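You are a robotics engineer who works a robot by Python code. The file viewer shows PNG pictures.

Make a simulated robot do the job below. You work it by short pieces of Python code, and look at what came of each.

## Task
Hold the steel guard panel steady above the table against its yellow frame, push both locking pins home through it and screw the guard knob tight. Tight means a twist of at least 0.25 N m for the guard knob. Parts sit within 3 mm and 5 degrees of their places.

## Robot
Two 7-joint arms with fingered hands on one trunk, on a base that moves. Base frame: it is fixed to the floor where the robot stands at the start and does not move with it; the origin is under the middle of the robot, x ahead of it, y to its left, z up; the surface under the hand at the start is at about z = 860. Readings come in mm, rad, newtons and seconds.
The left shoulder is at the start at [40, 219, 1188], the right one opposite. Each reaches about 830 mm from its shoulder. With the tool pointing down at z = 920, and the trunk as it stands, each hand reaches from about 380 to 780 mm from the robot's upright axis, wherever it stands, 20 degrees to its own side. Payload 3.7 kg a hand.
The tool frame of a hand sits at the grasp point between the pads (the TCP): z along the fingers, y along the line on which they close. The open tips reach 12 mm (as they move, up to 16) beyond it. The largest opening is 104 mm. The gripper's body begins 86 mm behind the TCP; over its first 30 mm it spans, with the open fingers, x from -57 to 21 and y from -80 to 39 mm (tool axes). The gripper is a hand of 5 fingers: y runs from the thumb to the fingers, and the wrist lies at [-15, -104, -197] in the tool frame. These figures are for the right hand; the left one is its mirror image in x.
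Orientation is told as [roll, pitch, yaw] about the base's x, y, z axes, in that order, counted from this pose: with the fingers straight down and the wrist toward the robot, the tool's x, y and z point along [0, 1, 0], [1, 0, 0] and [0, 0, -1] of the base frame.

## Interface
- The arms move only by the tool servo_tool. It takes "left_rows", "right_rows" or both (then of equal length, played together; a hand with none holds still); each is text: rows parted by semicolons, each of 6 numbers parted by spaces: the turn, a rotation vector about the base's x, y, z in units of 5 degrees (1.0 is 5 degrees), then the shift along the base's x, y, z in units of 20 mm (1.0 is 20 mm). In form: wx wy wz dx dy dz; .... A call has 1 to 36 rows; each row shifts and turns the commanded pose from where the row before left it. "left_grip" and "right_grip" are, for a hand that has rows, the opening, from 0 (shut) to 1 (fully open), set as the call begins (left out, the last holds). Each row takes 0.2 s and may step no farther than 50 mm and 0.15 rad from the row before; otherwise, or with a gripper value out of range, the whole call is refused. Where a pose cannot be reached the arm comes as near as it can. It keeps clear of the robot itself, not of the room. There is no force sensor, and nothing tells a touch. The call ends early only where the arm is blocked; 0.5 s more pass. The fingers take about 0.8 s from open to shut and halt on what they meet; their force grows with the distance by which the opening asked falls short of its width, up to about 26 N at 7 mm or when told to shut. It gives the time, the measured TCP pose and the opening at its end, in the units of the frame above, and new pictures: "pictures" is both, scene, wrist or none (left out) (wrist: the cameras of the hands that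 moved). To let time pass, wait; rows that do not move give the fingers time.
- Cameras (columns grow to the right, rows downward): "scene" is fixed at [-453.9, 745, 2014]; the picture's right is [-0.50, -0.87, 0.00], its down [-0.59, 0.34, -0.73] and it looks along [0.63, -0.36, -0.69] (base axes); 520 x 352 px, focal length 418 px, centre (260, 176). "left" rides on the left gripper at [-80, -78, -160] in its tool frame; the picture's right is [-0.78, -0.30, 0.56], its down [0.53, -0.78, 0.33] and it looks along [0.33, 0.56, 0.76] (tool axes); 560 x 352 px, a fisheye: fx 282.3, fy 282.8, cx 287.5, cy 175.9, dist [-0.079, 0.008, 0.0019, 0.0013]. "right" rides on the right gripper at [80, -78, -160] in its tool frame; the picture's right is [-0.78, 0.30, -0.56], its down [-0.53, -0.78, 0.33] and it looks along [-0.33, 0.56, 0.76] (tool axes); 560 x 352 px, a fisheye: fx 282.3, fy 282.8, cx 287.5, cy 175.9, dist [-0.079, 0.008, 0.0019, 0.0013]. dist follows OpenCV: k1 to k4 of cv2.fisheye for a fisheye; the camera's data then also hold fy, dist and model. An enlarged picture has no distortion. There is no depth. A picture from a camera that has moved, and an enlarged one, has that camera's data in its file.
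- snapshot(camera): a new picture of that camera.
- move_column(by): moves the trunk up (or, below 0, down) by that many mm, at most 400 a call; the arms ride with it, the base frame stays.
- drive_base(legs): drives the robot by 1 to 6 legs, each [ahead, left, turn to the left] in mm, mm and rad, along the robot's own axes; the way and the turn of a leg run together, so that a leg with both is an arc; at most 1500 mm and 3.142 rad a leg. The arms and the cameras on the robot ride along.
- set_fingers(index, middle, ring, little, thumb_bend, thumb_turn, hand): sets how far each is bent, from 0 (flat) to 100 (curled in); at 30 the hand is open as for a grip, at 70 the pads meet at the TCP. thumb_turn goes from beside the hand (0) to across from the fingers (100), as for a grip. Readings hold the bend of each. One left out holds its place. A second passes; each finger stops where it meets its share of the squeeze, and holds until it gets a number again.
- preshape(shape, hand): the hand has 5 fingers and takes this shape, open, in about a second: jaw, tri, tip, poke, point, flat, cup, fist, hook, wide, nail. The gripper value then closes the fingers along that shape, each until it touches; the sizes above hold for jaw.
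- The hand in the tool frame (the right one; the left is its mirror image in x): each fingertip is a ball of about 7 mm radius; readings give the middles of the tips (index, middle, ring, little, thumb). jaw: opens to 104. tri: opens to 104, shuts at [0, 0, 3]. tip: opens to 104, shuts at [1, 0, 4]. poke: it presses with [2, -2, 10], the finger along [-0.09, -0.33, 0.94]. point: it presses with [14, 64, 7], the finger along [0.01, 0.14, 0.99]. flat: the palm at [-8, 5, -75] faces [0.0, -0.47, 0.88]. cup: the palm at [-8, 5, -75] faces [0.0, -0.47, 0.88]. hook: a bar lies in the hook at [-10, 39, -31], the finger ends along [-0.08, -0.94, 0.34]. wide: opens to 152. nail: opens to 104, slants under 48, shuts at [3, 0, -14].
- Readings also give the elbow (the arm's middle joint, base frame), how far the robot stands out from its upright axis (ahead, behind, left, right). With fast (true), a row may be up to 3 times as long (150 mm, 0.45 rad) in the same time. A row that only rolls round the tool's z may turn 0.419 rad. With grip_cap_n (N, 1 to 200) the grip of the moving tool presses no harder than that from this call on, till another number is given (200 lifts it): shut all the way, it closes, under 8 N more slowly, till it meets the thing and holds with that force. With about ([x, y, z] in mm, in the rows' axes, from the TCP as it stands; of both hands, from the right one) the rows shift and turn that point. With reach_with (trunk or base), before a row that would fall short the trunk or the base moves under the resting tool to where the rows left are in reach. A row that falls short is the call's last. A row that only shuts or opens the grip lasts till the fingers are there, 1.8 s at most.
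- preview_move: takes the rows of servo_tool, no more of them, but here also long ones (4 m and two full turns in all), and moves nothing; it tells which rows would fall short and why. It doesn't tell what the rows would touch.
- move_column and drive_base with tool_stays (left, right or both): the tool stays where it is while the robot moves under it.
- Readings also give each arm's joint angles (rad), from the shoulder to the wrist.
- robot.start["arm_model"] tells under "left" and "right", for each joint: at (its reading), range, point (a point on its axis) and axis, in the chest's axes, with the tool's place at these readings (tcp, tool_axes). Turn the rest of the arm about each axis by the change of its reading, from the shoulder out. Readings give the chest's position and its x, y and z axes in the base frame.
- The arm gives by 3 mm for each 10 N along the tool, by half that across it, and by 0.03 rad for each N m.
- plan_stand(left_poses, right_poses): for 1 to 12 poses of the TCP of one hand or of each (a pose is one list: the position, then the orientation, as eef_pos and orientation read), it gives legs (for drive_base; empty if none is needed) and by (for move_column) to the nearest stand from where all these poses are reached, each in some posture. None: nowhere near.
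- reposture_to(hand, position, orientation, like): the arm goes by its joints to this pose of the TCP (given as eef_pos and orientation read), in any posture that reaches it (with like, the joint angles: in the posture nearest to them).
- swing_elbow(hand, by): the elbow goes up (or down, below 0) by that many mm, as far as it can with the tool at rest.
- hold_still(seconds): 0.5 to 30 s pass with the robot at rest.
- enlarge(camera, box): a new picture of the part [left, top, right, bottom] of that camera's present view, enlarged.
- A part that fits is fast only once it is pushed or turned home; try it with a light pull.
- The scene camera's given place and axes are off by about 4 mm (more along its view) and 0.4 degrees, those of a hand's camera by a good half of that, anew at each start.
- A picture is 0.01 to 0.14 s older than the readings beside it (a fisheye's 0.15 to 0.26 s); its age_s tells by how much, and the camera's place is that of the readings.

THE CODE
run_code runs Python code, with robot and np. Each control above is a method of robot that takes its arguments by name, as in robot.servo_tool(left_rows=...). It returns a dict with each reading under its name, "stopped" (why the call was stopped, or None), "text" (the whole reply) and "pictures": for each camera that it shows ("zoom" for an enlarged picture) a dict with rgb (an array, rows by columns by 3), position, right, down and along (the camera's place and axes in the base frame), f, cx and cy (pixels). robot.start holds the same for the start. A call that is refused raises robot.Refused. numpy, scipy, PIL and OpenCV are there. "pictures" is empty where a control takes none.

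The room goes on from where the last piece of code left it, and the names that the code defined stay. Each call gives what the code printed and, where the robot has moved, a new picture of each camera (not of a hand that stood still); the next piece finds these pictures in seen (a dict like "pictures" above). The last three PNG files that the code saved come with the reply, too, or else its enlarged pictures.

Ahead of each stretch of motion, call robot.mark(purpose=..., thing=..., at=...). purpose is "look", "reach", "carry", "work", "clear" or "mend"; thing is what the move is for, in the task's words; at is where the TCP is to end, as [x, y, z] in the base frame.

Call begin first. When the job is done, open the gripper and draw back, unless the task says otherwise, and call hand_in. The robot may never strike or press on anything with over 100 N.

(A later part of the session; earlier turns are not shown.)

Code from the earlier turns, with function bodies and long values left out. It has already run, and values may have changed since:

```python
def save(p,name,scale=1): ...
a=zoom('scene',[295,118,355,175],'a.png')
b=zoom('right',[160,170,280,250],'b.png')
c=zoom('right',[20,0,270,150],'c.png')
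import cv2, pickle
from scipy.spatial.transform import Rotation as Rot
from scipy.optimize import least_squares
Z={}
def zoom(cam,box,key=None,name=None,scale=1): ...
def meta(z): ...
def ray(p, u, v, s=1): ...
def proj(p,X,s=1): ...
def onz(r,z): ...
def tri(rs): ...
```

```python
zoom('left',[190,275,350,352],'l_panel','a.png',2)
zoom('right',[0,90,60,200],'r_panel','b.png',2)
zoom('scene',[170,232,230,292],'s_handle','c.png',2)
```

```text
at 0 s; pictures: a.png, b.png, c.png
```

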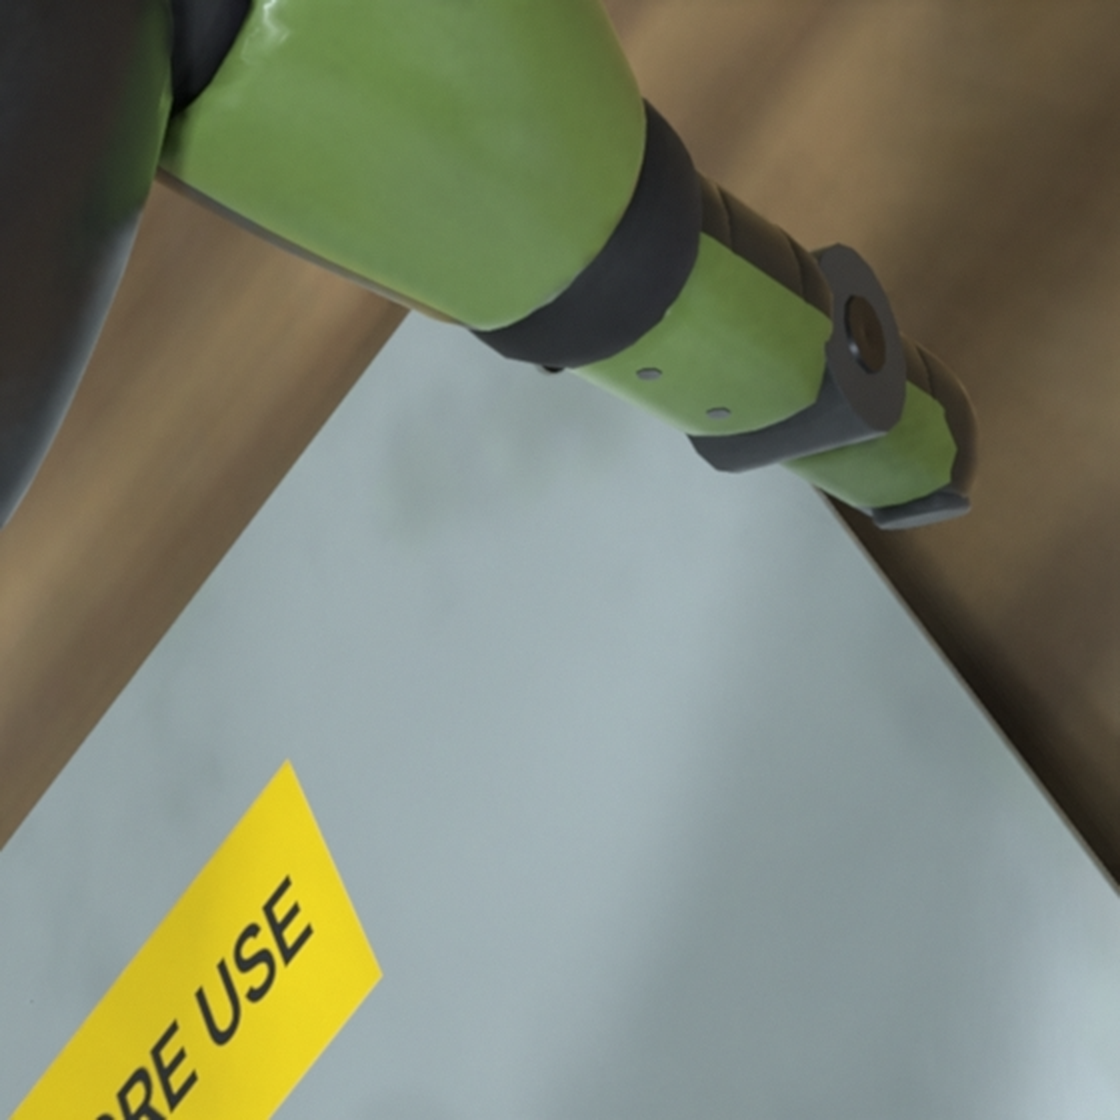

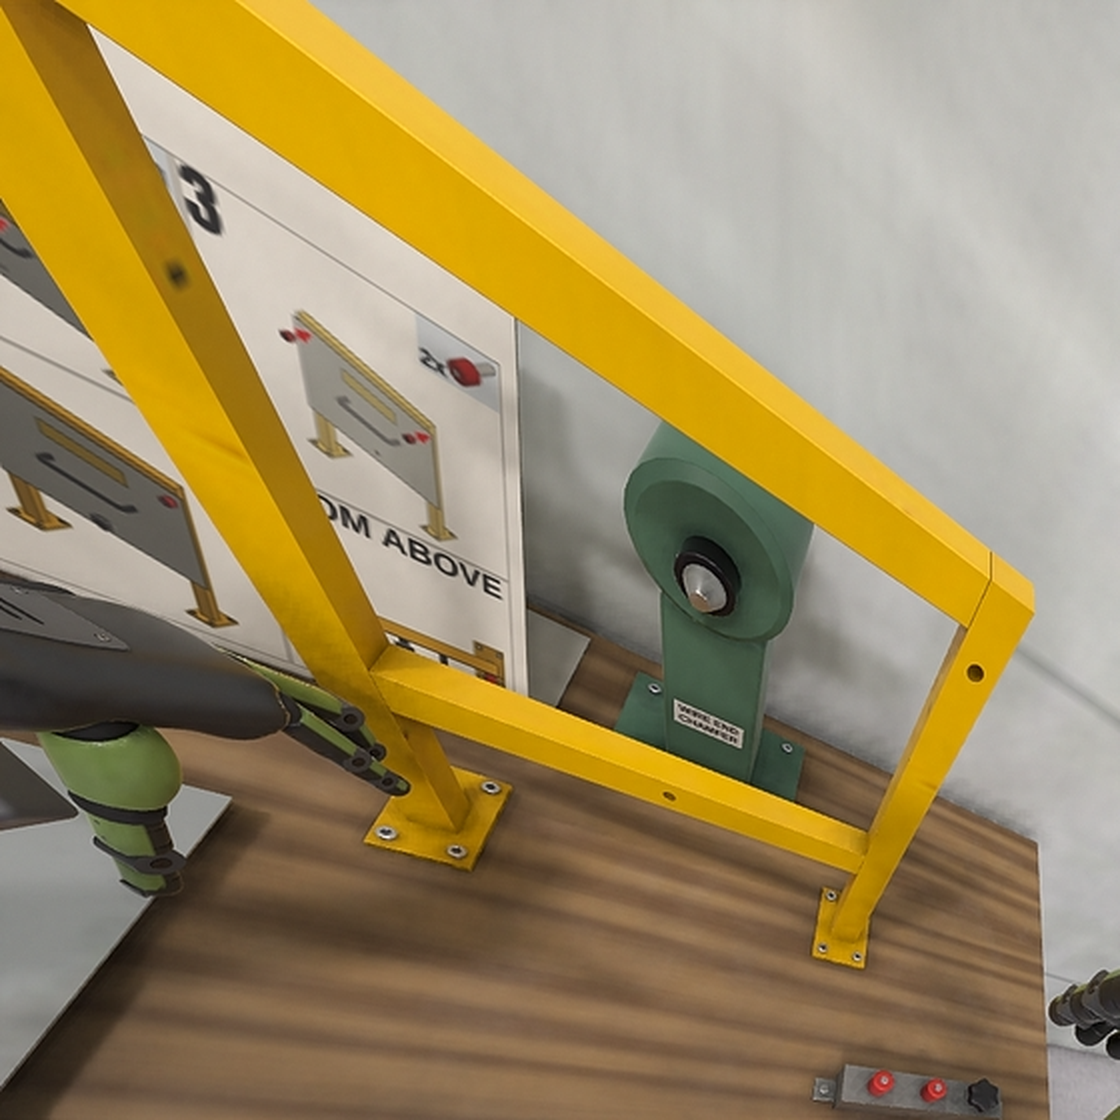

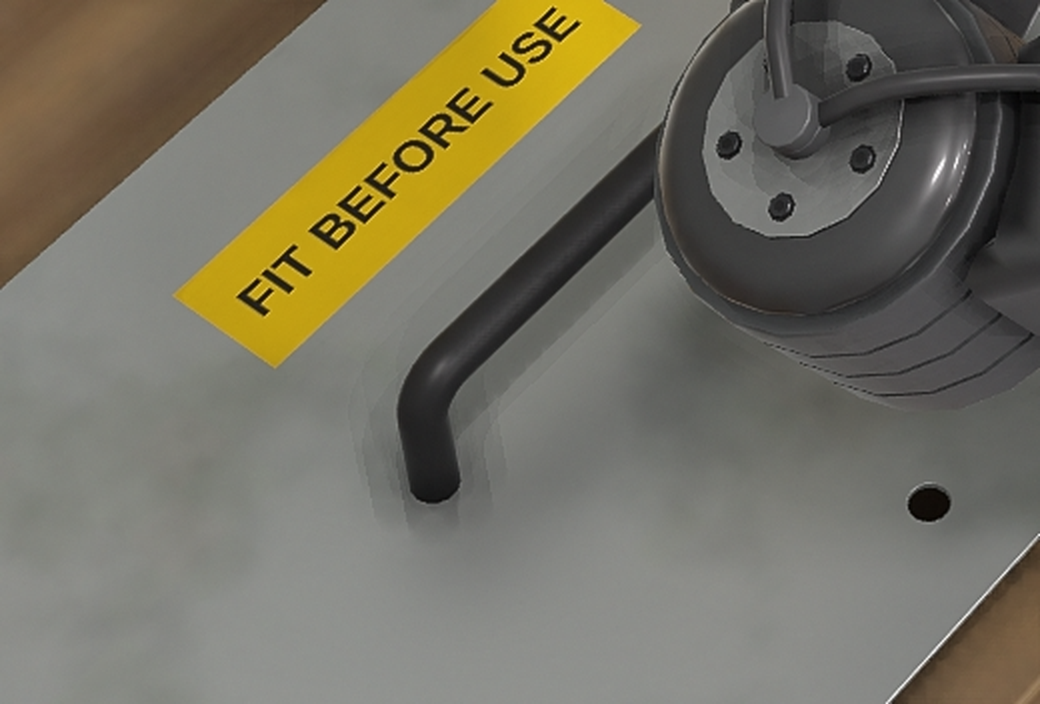

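```python
OBS=[]
def ob(key,s=2,**pts):
    for n,(u,v) in pts.items(): OBS.append((key,n,(u+.5)/s,(v+.5)/s))
ob('s_top',hR=(832,194),hL=(238.5,604),topRR=(859,58),topRj=(813,88),topLL=(199,495),topLj=(261,455),tip=(352,573))
ob('s_bot',hK=(554.5,153.5),bLfl=(335,616),bLfr=(391,567),bRfr=(808,201),bRbl=(644,184),bLbl=(210,546))
ob('r_frame',hR=(1082,747),hK=(742,884),bLfl=(429,924),bLfr=(507,945),bRfr=(952,1062),pTR=(258,886),tip=(778,664),topRj=(1101,644))
ob('r_panel',topRR=(1033,612),topRj=(990,583),hR=(975,673),hK=(670,796))
ob('r_footR',bRfr=(642,1012),bRfl=(452,962),bRbl=(497,677))
ob('l_footL',bLfr=(719,512),bLfl=(497,808))
ob('l_footR',hK=(159.5,513),bRfr=(861,383),bRfl=(765,511),bRbl=(516,507))
ob('l_panel',labTR=(288,759),labBR=(382,975))
ob('s_panel',pTR=(599,44),labTR=(530,170),labBR=(572,197))
ob('s_rack',pin1=(476,340),pin2=(567,251),knob=(652,173),rb=(385,551),rk1=(464,480),rk2=(362,433),rk3=(743,203))
ob('r_rack',pin1=(447,440),pin2=(703,475),knob=(923,511),rb=(157,481),rk1=(238,541),rk2=(260,366),rk3=(1000,623))
CAMI={'s':0,'l':1,'r':2}
DEL=np.zeros((3,6))
def camR(p): 
    R=np.array([p['right'],p['down'],p['along']],float).T
    U,_,Vt=np.linalg.svd(R); return U@Vt
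def corr(p,d,e=None):
    q=dict(p); R=camR(p); 
    q['position']=np.array(p['position'],float)+R@d[:3]
    R2=R@Rot.from_rotvec(d[3:]).as_matrix()
    if e is not None:
        q['position']=q['position']+e[:3]; R2=Rot.from_rotvec(e[3:]).as_matrix()@R2
    q['right'],q['down'],q['along']=R2.T
    return q
def C(key): return corr(Z[key],DEL[CAMI[key[0]]])
def BA(verbose=True):
    global DEL,P
    names=sorted({o[1] for o in OBS}); 
    names=[n for n in names if len({tuple(np.round(Z[o[0]]['position'],0)) for o in OBS if o[1]==n})>1]
    obs=[o for o in OBS if o[1] in names]
    X0=np.array([tri([ray(Z[o[0]],o[2],o[3]) for o in obs if o[1]==n])[0] for n in names])
    sig=np.array([[4,4,6,.007,.007,.007],[2.2,2.2,2.2,.004,.004,.004],[2.2,2.2,2.2,.004,.004,.004]])
    def res(x):
        D=x[:18].reshape(3,6)*sig; X=x[18:].reshape(-1,3)
        cs={k:corr(Z[k],D[CAMI[k[0]]]) for k in {o[0] for o in obs}}
        r=[(proj(cs[k],X[names.index(n)])-[u,v])/0.6 for k,n,u,v in obs]
        return np.concatenate([np.concatenate(r),x[:18]])
    s=least_squares(res,np.r_[np.zeros(18),X0.ravel()],loss='soft_l1',f_scale=2)
    DEL=s.x[:18].reshape(3,6)*sig; P=dict(zip(names,s.x[18:].reshape(-1,3)))
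    if verbose:
        print(DEL[:,:3],np.degrees(DEL[:,3:]))
        r=s.fun[:-18].reshape(-1,2)*0.6
        print('rms',np.sqrt((r**2).mean()),[(o[0],o[1],rr.round(1)) for o,rr in zip(obs,r) if np.abs(rr).max()>1])
        for n in names: print(n,P[n])
BA()
```

```text
[[-1.16  1.18 -0.85]
 [ 0.46 -0.57 -0.72]
 [-0.44 -0.29  0.19]] [[ 0.23 -0.31 -0.23]
 [ 0.03  0.1   0.08]
 [ 0.04 -0.19  0.03]]
rms 0.2894781956803263 [('r_frame', 'tip', array([-0.8,  1.2])), ('r_panel', 'topRj', array([ 0.6, -1.1]))]
bLfl [585.49 308.32 867.9 ]
bLfr [601.54 271.38 868.1 ]
bRbl [791.63  24.43 868.07]
bRfl [720.78  -5.82 868.41]
bRfr [737.1  -42.91 868.01]
hK [ 677.56  139.51 1010.3 ]
hR [ 743.44  -17.61 1232.57]
knob [ 637.44 -250.    922.31]
labBR [425.57 442.58 881.27]
labTR [462.29 458.19 881.56]
pTR [548.15 364.59 879.44]
pin1 [ 590.15 -139.68  925.36]
pin2 [ 614.12 -195.1   925.24]
rb [570.98 -95.42 865.47]
rk1 [ 557.18 -114.91  898.53]
rk2 [594.3  -99.13 898.64]
rk3 [ 634.46 -291.69  895.47]
tip [ 770.04  179.27 1112.36]
topRR [ 748.58  -30.82 1282.42]
topRj [ 738.39   -4.55 1281.47]
at 0 s; pictures: none, as the robot has not moved
```

```python
lv=(P['bLfl']+P['bLfr']-P['bRfl']-P['bRfr']);lv[2]=0;lv/=np.linalg.norm(lv)
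nv=np.cross(lv,[0,0,1.]); zv=np.array([0,0,1.])
YAW=np.arctan2(nv[1],nv[0]); print(nv,lv,np.degrees(YAW))
O=P['hK'].copy();O[2]=0
RF=np.array([nv,lv,zv]).T
def F(X): return (np.array(X)-O)@RF
def B(x): return O+RF@np.array(x,float)
def onplane(r,p0,n): o,d=r; return o+d*((p0-o)@n)/(d@n)
for n in P: print(n,F(P[n]))
print('hL',F(onplane(ray(C('s_top'),239,604.5,2),P['hK'],nv)),'hR',F(onplane(ray(C('s_top'),832.5,194.5,2),P['hK'],nv)))
for n,(u,v) in dict(TL=(188,408),TR=(599,44),BL=(518,663),hL=(249,405),hR=(608,81),hK=(695,402),foot=(483,395)).items():
    print(n,F(onz(ray(C('s_panel'),u+.5,v+.5,2),881)))
ft=onz(ray(C('s_handle'),435,484,2),881);print('foot',F(ft))
for uv in [(500,298),(600,208),(650,162)]:
    print('bar',F(onplane(ray(C('s_handle'),*uv,2),ft,nv)))
print('dia',np.linalg.norm(onz(ray(C('s_handle'),410,484,2),881)-onz(ray(C('s_handle'),460,484,2),881)))
print('hole dia',np.linalg.norm(onz(ray(C('s_handle'),908,502,2),881)-onz(ray(C('s_handle'),951,502,2),881)))
sc=corr(robot.start['pictures']['scene'],DEL[0])
for uv in [(52,243),(377,141),(258,93),(182,351)]: print('table',F(onz(ray(sc,*uv),860)))
for uv in [(77,166),(174,106),(207,174),(124,240)]: print('board ray at z860,1000,1100',[F(onz(ray(sc,*uv),z)) for z in (860,1000,1100)])
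print('robot',F([0,0,0]),'Lsh',F([40,219,1188]),'Rsh',F([40,-219,1188]))
zoom('right',[0,30,60,100],None,'a.png',2)
zoom('right',[240,110,400,330],None,'b.png',2)
zoom('scene',[335,30,405,105],None,'c.png',2)
```

```text
[ 0.92  0.4  -0.  ] [-0.4   0.92  0.  ] 23.31604296005455
bLfl [-17.74 191.47 867.9 ]
bLfr [-17.62 151.19 868.1 ]
bRbl [  59.21 -150.83  868.07]
bRfl [ -17.83 -150.57  868.41]
bRfr [ -17.52 -191.09  868.01]
hK [   0.     0.  1010.3]
hR [  -1.69 -170.36 1232.57]
knob [-191.01 -341.82  922.31]
labBR [-111.45  378.06  881.27]
labTR [-71.55 377.86 881.56]
pTR [-29.76 257.92 879.44]
pin1 [-190.78 -221.79  925.36]
pin2 [-190.71 -282.18  925.24]
rb [-190.86 -173.56  865.47]
rk1 [-211.25 -186.    898.53]
rk2 [-170.92 -186.2   898.64]
rk3 [-210.25 -378.92  895.47]
tip [ 100.66   -0.09 1112.36]
topRR [  -2.19 -184.53 1282.42]
topRj [  -1.16 -156.37 1281.47]
hL [   0.    169.4  1230.95] hR [  -0.   -172.88 1230.82]
TL [-31.27 648.82 881.  ]
TR [-30.31 258.83 881.  ]
BL [-312.78  648.46  881.  ]
hL [-60.2  624.29 881.  ]
hR [-59.78 282.41 881.  ]
hK [-282.79  453.96  881.  ]
foot [-172.61  530.45  881.  ]
foot [-171.61  529.27  881.  ]
bar [-171.61  496.56  929.21]
bar [-171.61  457.24  926.9 ]
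bar [-171.61  436.97  926.11]
dia 13.537325083175357
hole dia 11.603419659329818
table [313.14 723.58 860.  ]
table [-334.6  -471.22  860.  ]
table [ 326.21 -469.02  860.  ]
table [-312.96  723.69  860.  ]
board ray at z860,1000,1100 [array([586.24, 429.81, 860.  ]), array([ 418.11,  499.69, 1000.  ]), array([ 298.01,  549.61, 1100.  ])]
board ray at z860,1000,1100 [array([ 584.76, -126.06,  860.  ]), array([ 416.81,   11.27, 1000.  ]), array([ 296.84,  109.37, 1100.  ])]
board ray at z860,1000,1100 [array([122.38, 141.9 , 860.  ]), array([  10.54,  246.72, 1000.  ]), array([ -69.35,  321.59, 1100.  ])]
board ray at z860,1000,1100 [array([124.9 , 565.61, 860.  ]), array([  12.75,  619.01, 1000.  ]), array([ -67.35,  657.16, 1100.  ])]
robot [-677.45  140.06    0.  ] Lsh [-554.03  325.35 1188.  ] Rsh [-727.39  -76.88 1188.  ]
at 0 s; pictures: a.png, b.png, c.png
```

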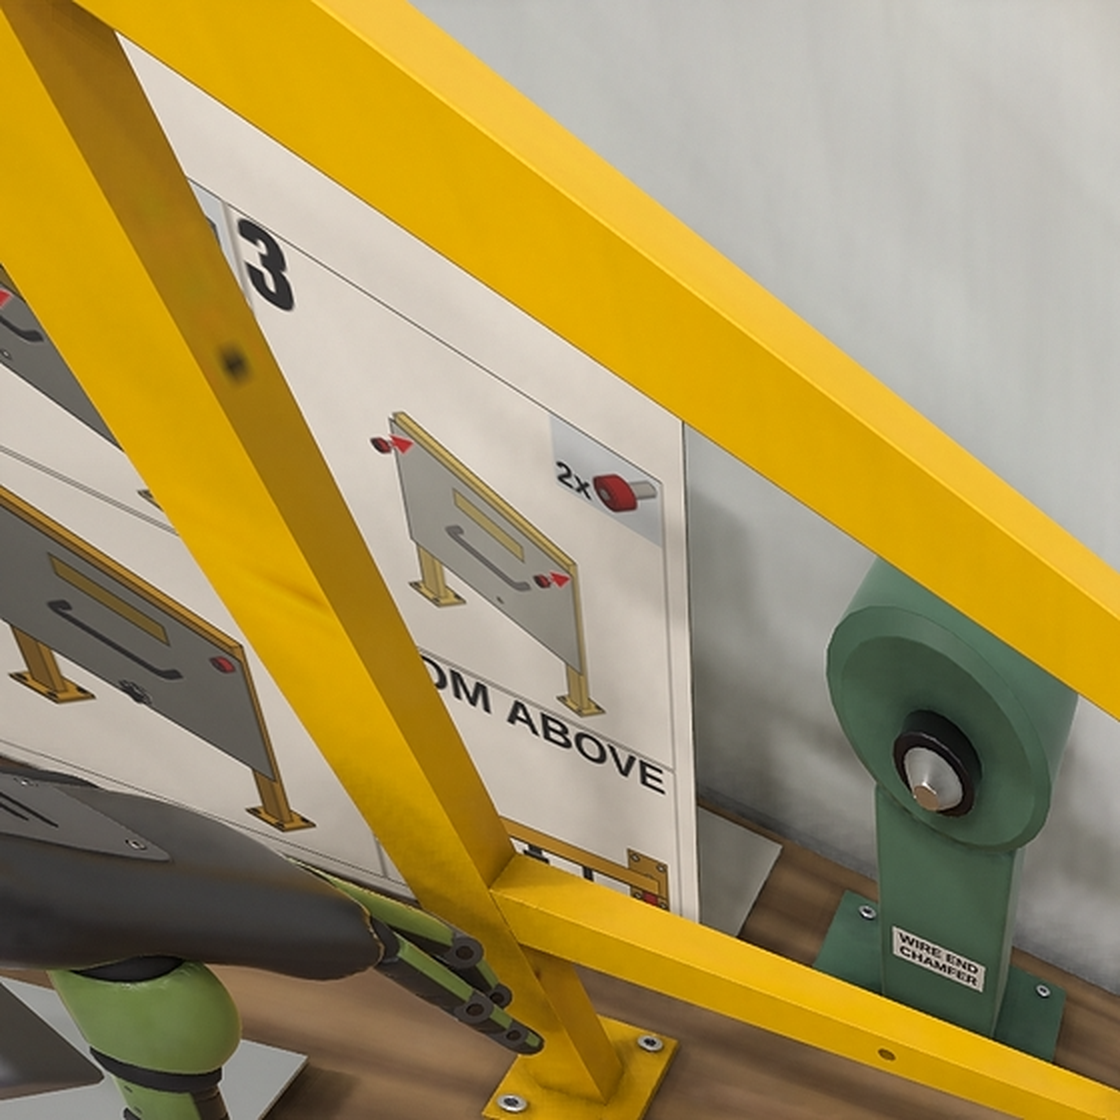

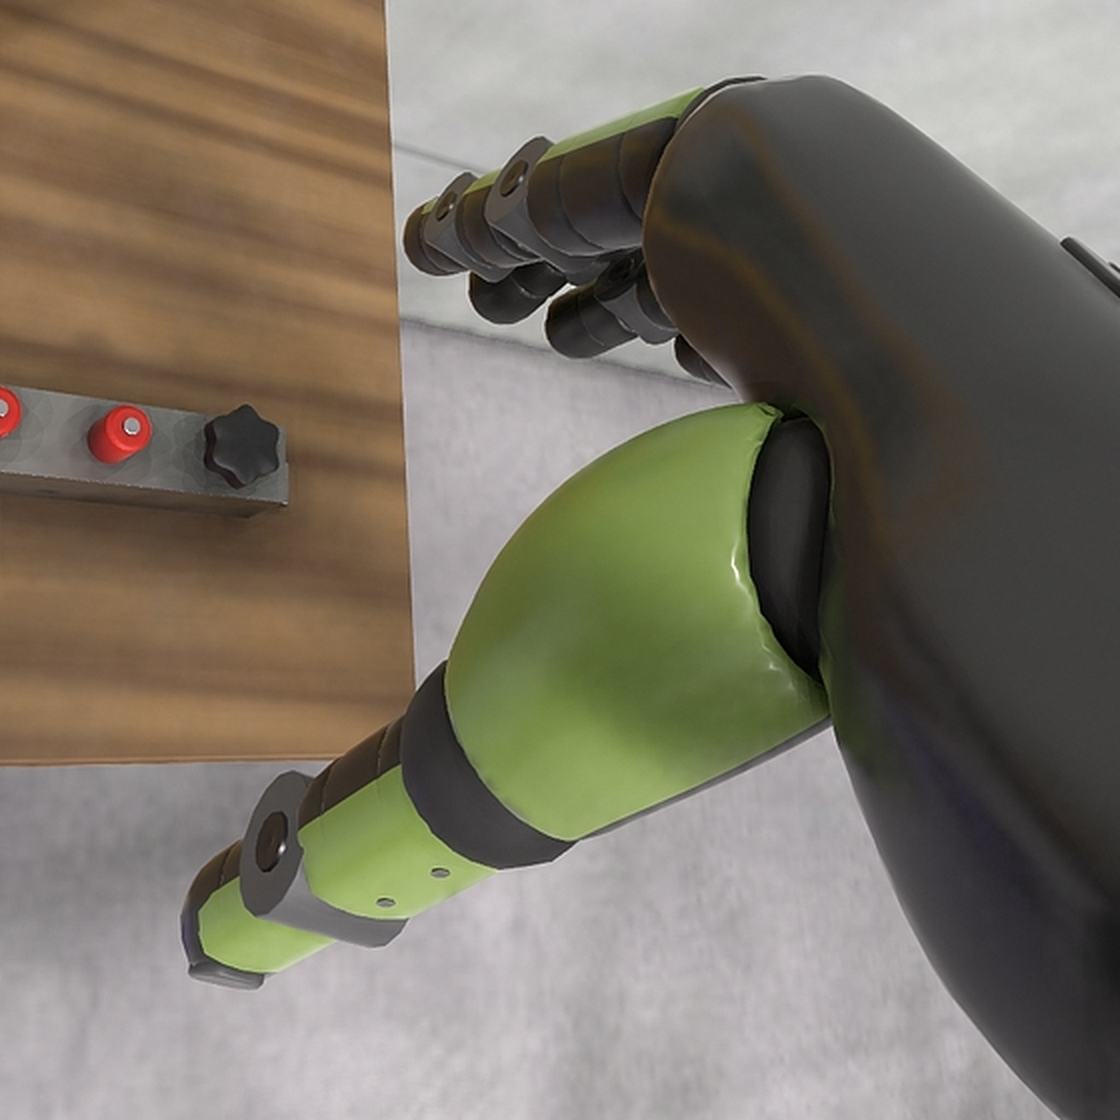

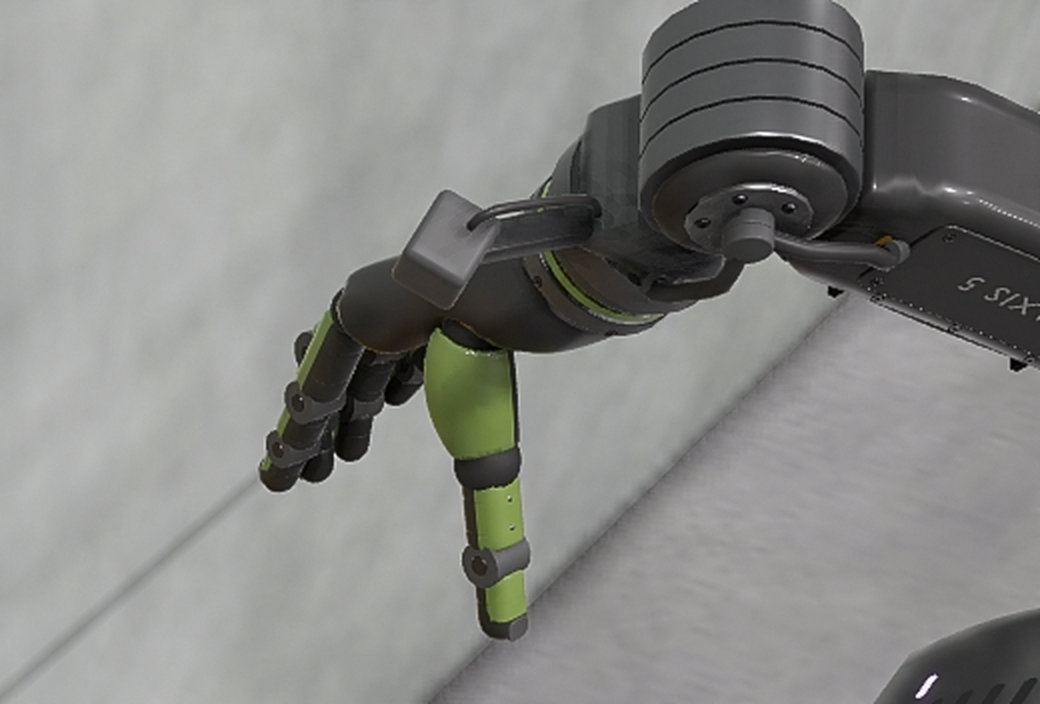

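```python
R0=np.array([[0,1,0],[1,0,0],[0,0,-1.]])
def rpy2R(o): return Rot.from_euler('xyz',o).as_matrix()@R0
def R2rpy(R): return Rot.from_matrix(R@R0.T).as_euler('xyz')
def rv(v,deg): return Rot.from_rotvec(np.array(v,float)*np.radians(deg)).as_matrix()
RD=rv(zv,np.degrees(YAW))@R0          # fingers down, y along n
RH=rv(lv,-90)@RD                      # fingers along n, y up
def RHr(deg): return rv(nv,deg)@RH    # + = clockwise as seen from the robot
print(RH, RHr(-45)[:,1]@RF)
AM=robot.start['arm_model']
def fk(h,q,ch=None):
    m=AM[h]; R=np.eye(3); t=np.zeros(3); pts=[]
    for i in range(7):
        a=np.array(m['axis'][i]);a=a/np.linalg.norm(a);p=np.array(m['point'][i])
        pts.append(R@p+t)
        Ri=Rot.from_rotvec(a*(q[i]-m['at'][i])).as_matrix()
        t=R@(p-Ri@p)+t; R=R@Ri
    ch=np.array(ST['chest position']) if ch is None else ch
    return R@np.array(m['tcp'])+t+ch, R@np.array(m['tool_axes']).T, np.array(pts)+ch
ST=robot.start
def ik(h,p,R,q0,w=0.02):
    rg=np.array(AM[h]['range'])
    def res(q):
        a,b,_=fk(h,q); return np.r_[(a-p),200*Rot.from_matrix(b@R.T).as_rotvec(),w*10*(q-q0)]
    s=least_squares(res,np.clip(q0,rg[:,0]+.06,rg[:,1]-.06),bounds=(rg[:,0]+.05,rg[:,1]-.05))
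    return s.x,np.linalg.norm(s.fun[:6])
def pose(h,st=None):
    st=st or ST
    return np.array(st[h+'_eef_pos'],float),rpy2R(st[h+'_orientation'])
CMD={h:pose(h) for h in('left','right')}
from scipy.interpolate import PchipInterpolator
def path(start,wps,n=None,vmax=42,wmax=.125,ease=True):
    # smooth path through waypoints [(p,R),...]; returns list of poses
    ps=[start[0]]+[np.array(w[0],float) for w in wps]; Rs=[start[1]]+[w[1] for w in wps]
    d=[max(np.linalg.norm(ps[i+1]-ps[i])/vmax,np.linalg.norm(Rot.from_matrix(Rs[i+1]@Rs[i].T).as_rotvec())/wmax,1e-3) for i in range(len(wps))]
    s=np.r_[0,np.cumsum(d)]
    fp=PchipInterpolator(s,np.array(ps)@RF)
    if n is None: n=int(np.ceil(s[-1]*1.1+(1.5 if ease else 0)))
    v=np.ones(n)
    if ease and n>=4: v[0]=.5;v[-1]=.4;v[-2]=.8
    u=np.cumsum(v)/v.sum()*s[-1]; out=[]
    for x in u:
        i=min(np.searchsorted(s,x,side='right')-1,len(wps)-1); f=(x-s[i])/(s[i+1]-s[i])
        out.append((RF@fp(min(x,s[-1])),Rot.from_rotvec(f*Rot.from_matrix(Rs[i+1]@Rs[i].T).as_rotvec()).as_matrix()@Rs[i]))
    return out
def rows(start,poses):
    out=[];p,R=start
    for p2,R2 in poses:
        w=np.degrees(Rot.from_matrix(R2@R.T).as_rotvec())/5; d=(p2-p)/20
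        out.append(' '.join('%.4f'%x for x in np.r_[w,d])); p,R=p2,R2
    return '; '.join(out)
def show(h):
    p,R=pose(h); c=CMD[h]
    print(h,'F',F(p),'err',(p-c[0])@RF,'rot err deg',np.degrees(Rot.from_matrix(R@c[1].T).as_rotvec())@RF,'open',ST[h+'_opening'],'q',ST[h+'_joint angles'],'elbow',F(ST[h+'_elbow']))
def play(left=None,right=None,**kw):
    global ST
    n=max(len(x) for x in (left,right) if x); a={}
    for h,x in (('left',left),('right',right)):
        if x: x=x+[x[-1]]*(n-len(x)); a[h+'_rows']=rows(CMD[h],x)
    ST=robot.servo_tool(**a,**kw)
    for h,x in (('left',left),('right',right)):
        if x: CMD[h]=x[-1]; show(h)
    print('stopped',ST['stopped'],'clock',ST['clock'],'chest',ST['chest position'])
    return ST
def prev(left=None,right=None):
    n=max(len(x) for x in (left,right) if x); a={}
    for h,x in (('left',left),('right',right)):
        if x: x=x+[x[-1]]*(n-len(x)); a[h+'_rows']=rows(CMD[h],x)
    print(robot.preview_move(**a)['text'])
def simq(h,poses,q=None):
    q=np.array(ST[h+'_joint angles']) if q is None else q
    for p,R in poses: q,e=ik(h,p,R,q)
    print(h,F(poses[-1][0]),'q',q,'err %.1f'%e,'elbow',F(fk(h,q)[2][3]),'wrist',F(fk(h,q)[2][5])); return q
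Lw=[(B([-171.6,453.7,985]),RD),(B([-171.6,453.7,922]),RD),(B([-171.6,453.7,1000]),RD),(B([-130,250,1121]),RH),(B([-45,0,1121]),RH)]
s=CMD['left'];q=None
for w in Lw: q=simq('left',path(s,[w]),q); s=w
prev(left=Lw)
for roll in (0,-45,-90):
    Rw=[(B([-191,-222,980]),RD),(B([-191,-222,917]),RD),(B([-191,-222,1000]),RD),(B([-20,-171,1232]),RHr(roll)),(B([-20,171,1232]),RHr(roll))]
    s=CMD['right'];q=None
    for w in Rw: q=simq('right',path(s,[w]),q); s=w
    prev(right=Rw)
```

```text
[[-0.4   0.    0.92]
 [ 0.92 -0.    0.4 ]
 [ 0.    1.   -0.  ]] [0.   0.71 0.71]
left [-171.6  453.7  985. ] q [ 0.6   2.05 -0.93  2.21  1.13 -0.69  1.06] err 0.0 elbow [-498.2   617.14 1303.6 ] wrist [-276.06  468.66 1182.22]
left [-171.6  453.7  922. ] q [ 0.61  1.92 -1.1   2.18  0.83 -0.66  1.24] err 0.0 elbow [-474.91  623.12 1269.99] wrist [-276.07  468.66 1119.22]
left [-171.6  453.7 1000. ] q [ 0.61  2.07 -0.9   2.21  1.2  -0.71  1.01] err 0.0 elbow [-503.92  615.94 1309.09] wrist [-276.06  468.66 1197.23]
left [-130.  250. 1121.] q [ 0.67  1.17 -1.28  2.29 -1.25 -1.65  1.74] err 0.0 elbow [-354.79  549.96 1080.97] wrist [-327.2   264.97 1016.51]
left [ -45.    0. 1121.] q [ 0.97  0.34 -1.29  1.51 -1.21 -1.49  1.61] err 0.0 elbow [-283.39  305.5  1021.63] wrist [-242.2    14.97 1016.51]
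left hand would fall short: row 4, 5 (row 4: joint 4 at its end (1 is at the shoulder); short by 168.0 mm and 1.1 rad; another posture of the arm reaches the last pose; with reach_with the robot looks for a place from which the rows are in reach)
left fingertips at the last pose, as now bent (base frame): [[640.0, 117.0, 1181.0], [634.0, 133.0, 1182.0], [624.0, 147.0, 1183.0], [600.0, 153.0, 1180.0], [637.0, 122.0, 1064.0]]
right [-191. -222.  980.] q [ 1.57  0.7  -1.61  1.57 -1.9   0.97 -2.57] err 0.0 elbow [-565.77 -350.59 1188.05] wrist [-295.39 -236.98 1177.24]
right [-191. -222.  917.] q [ 1.46  0.68 -1.65  1.54 -2.01  0.86 -2.52] err 0.0 elbow [-563.41 -347.67 1159.4 ] wrist [-295.38 -236.98 1114.24]
right [-191. -222. 1000.] q [ 1.6   0.7  -1.59  1.57 -1.87  1.   -2.58] err 0.0 elbow [-565.98 -350.59 1196.61] wrist [-295.39 -236.98 1197.24]
right [ -20. -171. 1232.] q [ 0.96  0.1  -0.49  1.17 -2.81 -0.2  -2.95] err 15.7 elbow [-488.25 -205.08 1021.85] wrist [-215.3  -205.39 1129.69]
right [ -20.  171. 1232.] q [ 1.1  -0.35 -0.75  0.87 -2.81 -0.29 -2.95] err 100.5 elbow [-432.42  -70.42 1068.02] wrist [-170.53   39.79 1141.51]
right hand would fall short: row 4, 5 (row 4: joint 5, 7 at its end (1 is at the shoulder); short by 26.0 mm and 0.14 rad; the last pose is in reach with the trunk moved by -50.0 mm; with reach_with the robot looks for a place from which the rows are in reach)
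right fingertips at the last pose, as now bent (base frame): [[590.0, 295.0, 1291.0], [598.0, 280.0, 1292.0], [601.0, 263.0, 1292.0], [589.0, 241.0, 1290.0], [592.0, 289.0, 1174.0]]
right [-191. -222.  980.] q [ 1.57  0.7  -1.61  1.57 -1.9   0.97 -2.57] err 0.0 elbow [-565.77 -350.59 1188.05] wrist [-295.39 -236.98 1177.24]
right [-191. -222.  917.] q [ 1.46  0.68 -1.65  1.54 -2.01  0.86 -2.52] err 0.0 elbow [-563.41 -347.67 1159.4 ] wrist [-295.38 -236.98 1114.24]
right [-191. -222. 1000.] q [ 1.6   0.7  -1.59  1.57 -1.87  1.   -2.58] err 0.0 elbow [-565.98 -350.59 1196.61] wrist [-295.39 -236.98 1197.24]
right [ -20. -171. 1232.] q [ 1.38  0.43 -1.2   1.06 -2.81 -0.41 -2.95] err 16.5 elbow [-503.38 -297.75 1141.08] wrist [-214.42 -268.63 1183.34]
right [ -20.  171. 1232.] q [ 1.52 -0.13 -1.28  1.07 -2.81  0.12 -2.95] err 68.5 elbow [-416.02 -143.28 1178.86] wrist [-196.58   40.64 1243.27]
right hand would fall short: row 4, 5 (row 4: joint 5, 7 at its end (1 is at the shoulder); short by 7.0 mm and 0.052 rad; another posture of the arm reaches the last pose; with reach_with the robot looks for a place from which the rows are in reach)
right fingertips at the last pose, as now bent (base frame): [[574.0, 331.0, 1270.0], [580.0, 321.0, 1283.0], [581.0, 309.0, 1295.0], [568.0, 290.0, 1304.0], [608.0, 251.0, 1192.0]]
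right [-191. -222.  980.] q [ 1.57  0.7  -1.61  1.57 -1.9   0.97 -2.57] err 0.0 elbow [-565.77 -350.59 1188.05] wrist [-295.39 -236.98 1177.24]
right [-191. -222.  917.] q [ 1.46  0.68 -1.65  1.54 -2.01  0.86 -2.52] err 0.0 elbow [-563.41 -347.67 1159.4 ] wrist [-295.38 -236.98 1114.24]
right [-191. -222. 1000.] q [ 1.6   0.7  -1.59  1.57 -1.87  1.   -2.58] err 0.0 elbow [-565.98 -350.59 1196.61] wrist [-295.39 -236.98 1197.24]
right [ -20. -171. 1232.] q [ 1.93  0.37 -2.03  0.93 -2.81 -0.58 -2.95] err 31.5 elbow [-502.13 -278.86 1286.45] wrist [-208.68 -276.36 1282.63]
right [ -20.  171. 1232.] q [ 1.94 -0.17 -1.83  1.11 -2.81  0.17 -2.95] err 19.2 elbow [-431.54 -125.24 1295.74] wrist [-215.05   71.48 1271.95]
right hand would fall short: row 4, 5 (row 4: joint 5, 7 at its end (1 is at the shoulder); short by 26.0 mm and 0.227 rad; another posture of the arm reaches the last pose; with reach_with the robot looks for a place from which the rows are in reach)
right fingertips at the last pose, as now bent (base frame): [[569.0, 343.0, 1227.0], [570.0, 344.0, 1244.0], [566.0, 343.0, 1261.0], [550.0, 333.0, 1276.0], [615.0, 235.0, 1233.0]]
at 0 s; pictures: scene
```

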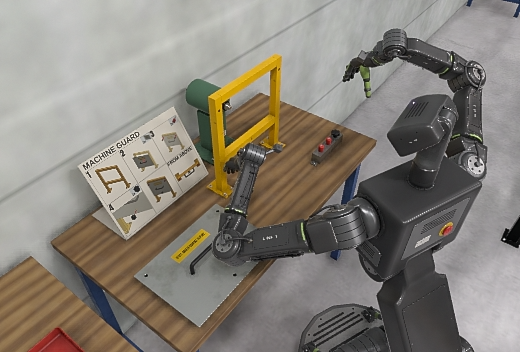

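```python
def wrap(a): return (a+np.pi)%(2*np.pi)-np.pi
def ikm(h,p,R,q0,ch=None):
    rg=np.array(AM[h]['range']); mid=rg.mean(1); hw=(rg[:,1]-rg[:,0])/2
    def res(q):
        a,b,_=fk(h,q,ch); return np.r_[(a-p),200*Rot.from_matrix(b@R.T).as_rotvec(),1.0*((q-mid)/hw)**3,0.05*(q-q0)]
    s=least_squares(res,np.clip(q0,rg[:,0]+.06,rg[:,1]-.06),bounds=(rg[:,0]+.02,rg[:,1]-.02))
    return s.x,np.linalg.norm(s.fun[:6])
def rep(h,x,R,q0,tag='',ch=None):
    q,e=ikm(h,B(x),R,q0,ch); pts=fk(h,q,ch)[2]; rg=np.array(AM[h]['range'])
    print(tag,x,'q',q,'e %.1f'%e,'marg %.2f'%np.minimum(q-rg[:,0],rg[:,1]-q).min(),'elb',F(pts[3]).round(0),'wr',F(pts[5]).round(0)); return q
qB=np.array([1.46,.68,-1.65,1.54,-2.01+np.pi,-.86,-2.52+np.pi])
for x in ([-191,-222,917],[-191,-342,917]): rep('right',x,RD,qB,'pick')
for x in ([-20,-171,1232],[-20,171,1232],[-80,171,1232]):
    q=qB
    for roll in (0,-30,-60,-90,-120,-150): q=rep('right',x,RHr(roll),q,roll)
q=qB
for roll in (-60,-90,-120,-150,-180,-210,-240): q=rep('right',[-25,0,1010],RHr(roll),q,roll)
q=qB
for roll in (-60,-30,0,30,60): q=rep('right',[-25,0,1010],RHr(roll),q,roll)
```

```text
pick [-191, -222, 917] q [ 1.19  0.66 -1.24  1.54  0.99 -1.06  0.48] e 0.0 marg 0.94 elb [-570. -338. 1097.] wr [-295. -237. 1114.]
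pick [-191, -342, 917] q [ 1.16  0.71 -1.1   1.24  1.2  -1.01  0.04] e 0.0 marg 1.00 elb [-588. -348. 1097.] wr [-295. -357. 1114.]
0 [-20, -171, 1232] q [ 1.2   0.33 -1.11  1.21 -1.49 -0.57  2.46] e 0.0 marg 0.54 elb [-496. -269. 1086.] wr [-217. -186. 1128.]
-30 [-20, -171, 1232] q [ 1.51  0.44 -1.6   1.14 -1.69 -0.63  2.63] e 0.0 marg 0.37 elb [-503. -301. 1171.] wr [-217. -236. 1149.]
-60 [-20, -171, 1232] q [ 1.77  0.43 -1.98  1.08 -1.94 -0.64  2.72] e 0.0 marg 0.28 elb [-505. -298. 1241.] wr [-217. -269. 1193.]
-90 [-20, -171, 1232] q [ 1.99  0.36 -2.27  1.04 -2.19 -0.62  2.76] e 0.0 marg 0.25 elb [-506. -276. 1300.] wr [-217. -275. 1247.]
-120 [-20, -171, 1232] q [ 2.17  0.23 -2.52  1.03 -2.41 -0.58  2.75] e 0.0 marg 0.04 elb [-505. -237. 1350.] wr [-217. -254. 1297.]
-150 [-20, -171, 1232] q [ 2.25  0.17 -2.55  1.11 -2.84 -0.41  2.78] e 12.7 marg 0.02 elb [-510. -217. 1373.] wr [-221. -217. 1317.]
0 [-20, 171, 1232] q [ 1.4  -0.38 -1.56  0.93 -0.94 -1.08  2.04] e 0.3 marg 0.02 elb [-413.  -63. 1141.] wr [-217.  156. 1128.]
-30 [-20, 171, 1232] q [ 1.39 -0.23 -1.45  1.09 -1.06 -0.7   1.6 ] e 0.0 marg 0.17 elb [-415. -110. 1136.] wr [-217.  106. 1149.]
-60 [-20, 171, 1232] q [ 1.49 -0.14 -1.44  1.17 -0.75 -0.37  0.99] e 0.0 marg 0.26 elb [-416. -141. 1166.] wr [-217.   73. 1193.]
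-90 [-20, 171, 1232] q [ 1.63 -0.13 -1.45  1.16  0.49 -0.27 -0.5 ] e 0.0 marg 0.28 elb [-417. -145. 1209.] wr [-217.   67. 1247.]
-120 [-20, 171, 1232] q [ 1.76 -0.2  -1.45  1.06  1.13 -0.55 -1.42] e 0.0 marg 0.20 elb [-418. -121. 1248.] wr [-217.   88. 1297.]
-150 [-20, 171, 1232] q [ 1.87 -0.34 -1.48  0.89  1.24 -0.86 -1.85] e 0.0 marg 0.06 elb [-421.  -72. 1277.] wr [-217.  132. 1330.]
0 [-80, 171, 1232] q [ 1.25 -0.26 -1.43  1.3  -1.02 -1.13  1.75] e 0.0 marg 0.14 elb [-423.  -97. 1097.] wr [-277.  156. 1128.]
-30 [-80, 171, 1232] q [ 1.33 -0.11 -1.43  1.43 -0.91 -0.81  1.33] e 0.0 marg 0.29 elb [-425. -146. 1116.] wr [-277.  106. 1149.]
-60 [-80, 171, 1232] q [ 1.45 -0.02 -1.42  1.5  -0.49 -0.53  0.68] e 0.0 marg 0.38 elb [-427. -176. 1154.] wr [-277.   73. 1193.]
-90 [-80, 171, 1232] q [ 1.6  -0.01 -1.41  1.49  0.33 -0.48 -0.35] e 0.0 marg 0.39 elb [-427. -182. 1201.] wr [-277.   67. 1247.]
-120 [-80, 171, 1232] q [ 1.76 -0.07 -1.43  1.41  0.89 -0.69 -1.12] e 0.0 marg 0.33 elb [-426. -160. 1250.] wr [-277.   88. 1297.]
-150 [-80, 171, 1232] q [ 1.9  -0.2  -1.48  1.27  1.11 -0.96 -1.57] e 0.0 marg 0.21 elb [-428. -117. 1291.] wr [-277.  132. 1330.]
-60 [-25, 0, 1010] q [ 0.97  0.14 -1.24  1.04  0.62  0.45 -0.8 ] e 0.0 marg 0.54 elb [-492. -204. 1016.] wr [-222.  -98.  971.]
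-90 [-25, 0, 1010] q [ 1.08  0.2  -1.29  1.17 -0.25  0.15 -0.26] e 0.0 marg 0.61 elb [-487. -229. 1046.] wr [-222. -104. 1025.]
-120 [-25, 0, 1010] q [ 1.33  0.22 -1.56  1.26  1.03 -0.2  -1.66] e 0.0 marg 0.62 elb [-466. -242. 1113.] wr [-222.  -83. 1075.]
-150 [-25, 0, 1010] q [ 1.35  0.14 -1.51  1.29  0.79 -0.63 -1.84] e 0.0 marg 0.54 elb [-452. -221. 1121.] wr [-222.  -39. 1108.]
-180 [-25, 0, 1010] q [ 1.41  0.02 -1.59  1.25  0.62 -0.95 -2.01] e 0.0 marg 0.42 elb [-433. -188. 1138.] wr [-222.   15. 1114.]
-210 [-25, 0, 1010] q [ 1.42 -0.12 -1.69  1.16  0.43 -1.22 -2.24] e 0.0 marg 0.28 elb [-421. -146. 1138.] wr [-222.   65. 1093.]
-240 [-25, 0, 1010] q [ 1.35 -0.23 -1.76  1.02  0.16 -1.4  -2.52] e 0.0 marg 0.17 elb [-418. -109. 1117.] wr [-222.   98. 1049.]
-60 [-25, 0, 1010] q [ 0.97  0.14 -1.24  1.04  0.62  0.45 -0.8 ] e 0.0 marg 0.54 elb [-492. -204. 1016.] wr [-222.  -98.  971.]
-30 [-25, 0, 1010] q [ 0.92  0.03 -1.27  0.89  0.99  0.76 -0.72] e 0.0 marg 0.43 elb [-487. -169. 1001.] wr [-222.  -65.  927.]
0 [-25, 0, 1010] q [ 0.88 -0.11 -1.28  0.76  1.27  1.   -0.53] e 0.0 marg 0.29 elb [-480. -125.  994.] wr [-222.  -15.  906.]
30 [-25, 0, 1010] q [ 0.86 -0.23 -1.26  0.7   1.57  1.15 -0.33] e 0.0 marg 0.17 elb [-474.  -87.  996.] wr [-222.   39.  912.]
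60 [-25, 0, 1010] q [ 0.86 -0.3  -1.2   0.75  1.89  1.23 -0.16] e 0.0 marg 0.10 elb [-470.  -64. 1001.] wr [-222.   83.  945.]
at 0 s; pictures: none, as the robot has not moved
```

```python
def fk(h,q,ch=None):
    m=AM[h]; R=np.eye(3); t=np.zeros(3); pts=[]
    for i in range(7):
        a=np.array(m['axis'][i]);a=a/np.linalg.norm(a);p=np.array(m['point'][i])
        pts.append(R@p+t)
        Ri=Rot.from_rotvec(a*(q[i]-m['at'][i])).as_matrix()
        t=R@(p-Ri@p)+t; R=R@Ri
    cp,cR=(np.array(ST['chest position']),np.array(ST['chest axes']).T) if ch is None else ch
    return cR@(R@np.array(m['tcp'])+t)+cp, cR@R@np.array(m['tool_axes']).T, np.array(pts)@cR.T+cp
for l0,n0 in ((140,-677),(90,-660)):
    ch=(B([n0,l0,1188]),rv(zv,23.3)); print('----',l0,n0)
    q=np.array(ST['left_joint angles'])
    q=rep('left',[-171.6,453.7,922],RD,q,'pick',ch)
    q=rep('left',[-171.6,380,1060],rv(lv,-30)@RD,q,'30',ch)
    q=rep('left',[-160,250,1100],rv(lv,-60)@RD,q,'60',ch)
    q=rep('left',[-120,100,1121],RH,q,'90',ch)
    q=rep('left',[-45,0,1121],RH,q,'hold',ch)
    for x in ([-191,-222,917],[-191,-342,917]): rep('right',x,RD,qB,'pick',ch)
    for x in ([-20,-171,1232],[-20,171,1232]):
        q=qB
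        for roll in (0,-30,-60,-90): q=rep('right',x,RHr(roll),q,roll,ch)
    q=qB
    for roll in (-45,-60,-90,-120,-150,-180,-210,-240): q=rep('right',[-25,0,1010],RHr(roll),q,roll,ch)
```

```text
---- 140 -677
pick [-171.6, 453.7, 922] q [ 1.02  1.16 -1.13  1.91  0.9  -1.1   0.81] e 0.0 marg 0.61 elb [-513.  642. 1121.] wr [-276.  469. 1119.]
30 [-171.6, 380, 1060] q [ 1.09  1.17 -1.07  2.32  0.41 -1.21  1.22] e 0.0 marg 0.19 elb [-510.  643. 1133.] wr [-361.  395. 1179.]
60 [-160, 250, 1100] q [ 0.42  0.35 -0.64  2.31 -0.57 -1.13  0.8 ] e 0.0 marg 0.21 elb [-501.  457.  920.] wr [-383.  265. 1108.]
90 [-120, 100, 1121] q [ 0.71  0.13 -1.14  1.67 -1.45 -1.14  1.56] e 0.0 marg 0.53 elb [-426.  381.  955.] wr [-317.  115. 1017.]
hold [-45, 0, 1121] q [ 1.03 -0.2  -1.34  1.01 -1.32 -1.26  1.84] e 0.0 marg 0.20 elb [-374.  276. 1034.] wr [-242.   15. 1017.]
pick [-191, -222, 917] q [ 0.91  1.29 -1.04  1.91  0.97 -1.    0.7 ] e 0.0 marg 0.60 elb [-551. -380. 1132.] wr [-295. -237. 1114.]
pick [-191, -342, 917] q [ 0.72  1.4  -0.84  1.63  1.29 -0.84  0.25] e 0.0 marg 0.88 elb [-585. -390. 1147.] wr [-295. -357. 1114.]
0 [-20, -171, 1232] q [ 0.6   0.35 -0.    1.67 -0.26 -0.06  0.61] e 0.0 marg 0.75 elb [-454. -189.  955.] wr [-217. -186. 1128.]
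-30 [-20, -171, 1232] q [ 0.69  0.74 -0.28  1.61 -0.25  0.09  0.56] e 0.0 marg 0.90 elb [-474. -289. 1017.] wr [-217. -236. 1149.]
-60 [-20, -171, 1232] q [ 0.96  1.02 -0.67  1.56 -0.46  0.23  0.64] e 0.0 marg 0.96 elb [-486. -343. 1100.] wr [-217. -269. 1193.]
-90 [-20, -171, 1232] q [ 1.25  1.09 -0.93  1.52 -1.03  0.45  0.91] e 0.0 marg 0.99 elb [-483. -353. 1150.] wr [-217. -275. 1247.]
0 [-20, 171, 1232] q [ 1.12  0.11 -1.14  1.43 -1.11 -1.08  1.6 ] e 0.0 marg 0.51 elb [-350.  -97. 1059.] wr [-217.  156. 1128.]
-30 [-20, 171, 1232] q [ 1.17  0.26 -1.15  1.55 -0.91 -0.76  1.11] e 0.0 marg 0.67 elb [-350. -145. 1075.] wr [-217.  106. 1149.]
-60 [-20, 171, 1232] q [ 1.26  0.36 -1.14  1.62 -0.34 -0.55  0.31] e 0.0 marg 0.76 elb [-348. -174. 1105.] wr [-217.   73. 1193.]
-90 [-20, 171, 1232] q [ 1.39  0.37 -1.14  1.62  0.39 -0.64 -0.66] e 0.0 marg 0.77 elb [-341. -179. 1143.] wr [-217.   67. 1247.]
-45 [-25, 0, 1010] q [ 0.91  0.69 -1.37  1.45 -1.67 -0.77  1.84] e 0.0 marg 1.06 elb [-434. -267. 1035.] wr [-222.  -84.  947.]
-60 [-25, 0, 1010] q [ 0.94  0.75 -1.35  1.51 -1.68 -0.58  1.66] e 0.0 marg 1.00 elb [-438. -281. 1048.] wr [-222.  -98.  971.]
-90 [-25, 0, 1010] q [ 0.88  0.77 -1.11  1.62 -0.78 -0.1   0.3 ] e 0.0 marg 0.89 elb [-450. -289. 1043.] wr [-222. -104. 1025.]
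-120 [-25, 0, 1010] q [ 1.04  0.78 -1.2   1.7   0.55 -0.43 -1.31] e 0.0 marg 0.81 elb [-431. -290. 1074.] wr [-222.  -83. 1075.]
-150 [-25, 0, 1010] q [ 1.18  0.71 -1.3   1.73  0.56 -0.84 -1.63] e 0.0 marg 0.79 elb [-402. -271. 1098.] wr [-222.  -39. 1108.]
-180 [-25, 0, 1010] q [ 1.35  0.58 -1.52  1.69  0.5  -1.18 -1.83] e 0.0 marg 0.82 elb [-370. -238. 1131.] wr [-222.   15. 1114.]
-210 [-25, 0, 1010] q [ 1.48  0.43 -1.75  1.61  0.44 -1.45 -2.02] e 0.0 marg 0.56 elb [-345. -194. 1158.] wr [-222.   65. 1093.]
-240 [-25, 0, 1010] q [ 1.51  0.28 -1.95  1.5   0.34 -1.66 -2.26] e 0.0 marg 0.34 elb [-331. -150. 1163.] wr [-222.   98. 1049.]
---- 90 -660
pick [-171.6, 453.7, 922] q [ 0.88  1.29 -0.99  1.9   0.98 -1.01  0.68] e 0.0 marg 0.61 elb [-534.  608. 1130.] wr [-276.  469. 1119.]
30 [-171.6, 380, 1060] q [ 0.86  1.36 -0.84  2.34  0.47 -1.04  1.16] e 0.0 marg 0.17 elb [-552.  615. 1146.] wr [-361.  395. 1179.]
60 [-160, 250, 1100] q [ 0.3   0.46 -0.47  2.41 -0.45 -1.06  0.76] e 0.0 marg 0.10 elb [-521.  441.  918.] wr [-383.  265. 1108.]
90 [-120, 100, 1121] q [ 0.59  0.25 -1.04  1.85 -1.47 -1.06  1.53] e 0.0 marg 0.65 elb [-439.  370.  936.] wr [-317.  115. 1017.]
hold [-45, 0, 1121] q [ 0.92 -0.03 -1.25  1.3  -1.38 -1.21  1.73] e 0.0 marg 0.37 elb [-367.  280. 1002.] wr [-242.   15. 1017.]
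pick [-191, -222, 917] q [ 0.96  1.25 -1.12  2.05  0.86 -1.09  0.89] e 0.0 marg 0.47 elb [-521. -425. 1128.] wr [-295. -237. 1114.]
pick [-191, -342, 917] q [ 0.73  1.43 -0.89  1.83  1.14 -0.86  0.49] e 0.0 marg 0.69 elb [-574. -442. 1153.] wr [-295. -357. 1114.]
0 [-20, -171, 1232] q [ 0.57  0.38 -0.15  1.79 -0.88 -0.23  1.23] e 0.0 marg 0.73 elb [-445. -243.  951.] wr [-217. -186. 1128.]
-30 [-20, -171, 1232] q [ 0.66  0.7  -0.32  1.76 -0.57 -0.06  0.82] e 0.0 marg 0.76 elb [-456. -329. 1005.] wr [-217. -236. 1149.]
-60 [-20, -171, 1232] q [ 1.    1.03 -0.78  1.72 -0.51  0.04  0.71] e 0.0 marg 0.79 elb [-468. -395. 1106.] wr [-217. -269. 1193.]
-90 [-20, -171, 1232] q [ 1.37  1.11 -1.11  1.69 -1.31  0.3   1.26] e 0.0 marg 0.82 elb [-467. -406. 1166.] wr [-217. -275. 1247.]
0 [-20, 171, 1232] q [ 1.17 -0.   -1.23  1.36 -1.09 -1.17  1.59] e 0.0 marg 0.40 elb [-328. -110. 1071.] wr [-217.  156. 1128.]
-30 [-20, 171, 1232] q [ 1.22  0.16 -1.24  1.52 -0.89 -0.88  1.09] e 0.0 marg 0.56 elb [-323. -161. 1087.] wr [-217.  106. 1149.]
-60 [-20, 171, 1232] q [ 1.31  0.25 -1.23  1.6  -0.39 -0.66  0.37] e 0.0 marg 0.66 elb [-319. -191. 1117.] wr [-217.   73. 1193.]
-90 [-20, 171, 1232] q [ 1.45  0.27 -1.23  1.6   0.28 -0.71 -0.5 ] e 0.0 marg 0.67 elb [-313. -196. 1158.] wr [-217.   67. 1247.]
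-45 [-25, 0, 1010] q [ 0.84  0.61 -1.29  1.52 -1.6  -0.74  1.65] e 0.0 marg 0.99 elb [-416. -295. 1012.] wr [-222.  -84.  947.]
-60 [-25, 0, 1010] q [ 0.83  0.65 -1.21  1.59 -1.56 -0.51  1.39] e 0.0 marg 0.93 elb [-423. -307. 1016.] wr [-222.  -98.  971.]
-90 [-25, 0, 1010] q [ 0.85  0.69 -1.1   1.7  -0.4  -0.23 -0.14] e 0.0 marg 0.81 elb [-424. -317. 1026.] wr [-222. -104. 1025.]
-120 [-25, 0, 1010] q [ 0.97  0.67 -1.13  1.77  0.4  -0.57 -1.24] e 0.0 marg 0.75 elb [-403. -312. 1048.] wr [-222.  -83. 1075.]
-150 [-25, 0, 1010] q [ 1.17  0.6  -1.3   1.77  0.46 -0.96 -1.54] e 0.0 marg 0.75 elb [-369. -292. 1087.] wr [-222.  -39. 1108.]
-180 [-25, 0, 1010] q [ 1.37  0.47 -1.56  1.7   0.48 -1.28 -1.73] e 0.0 marg 0.73 elb [-336. -255. 1132.] wr [-222.   15. 1114.]
-210 [-25, 0, 1010] q [ 1.51  0.3  -1.81  1.59  0.49 -1.52 -1.93] e 0.0 marg 0.48 elb [-314. -204. 1167.] wr [-222.   65. 1093.]
-240 [-25, 0, 1010] q [ 1.54  0.14 -2.    1.46  0.44 -1.73 -2.19] e 0.0 marg 0.28 elb [-306. -156. 1171.] wr [-222.   98. 1049.]
at 0 s; pictures: none, as the robot has not moved
```

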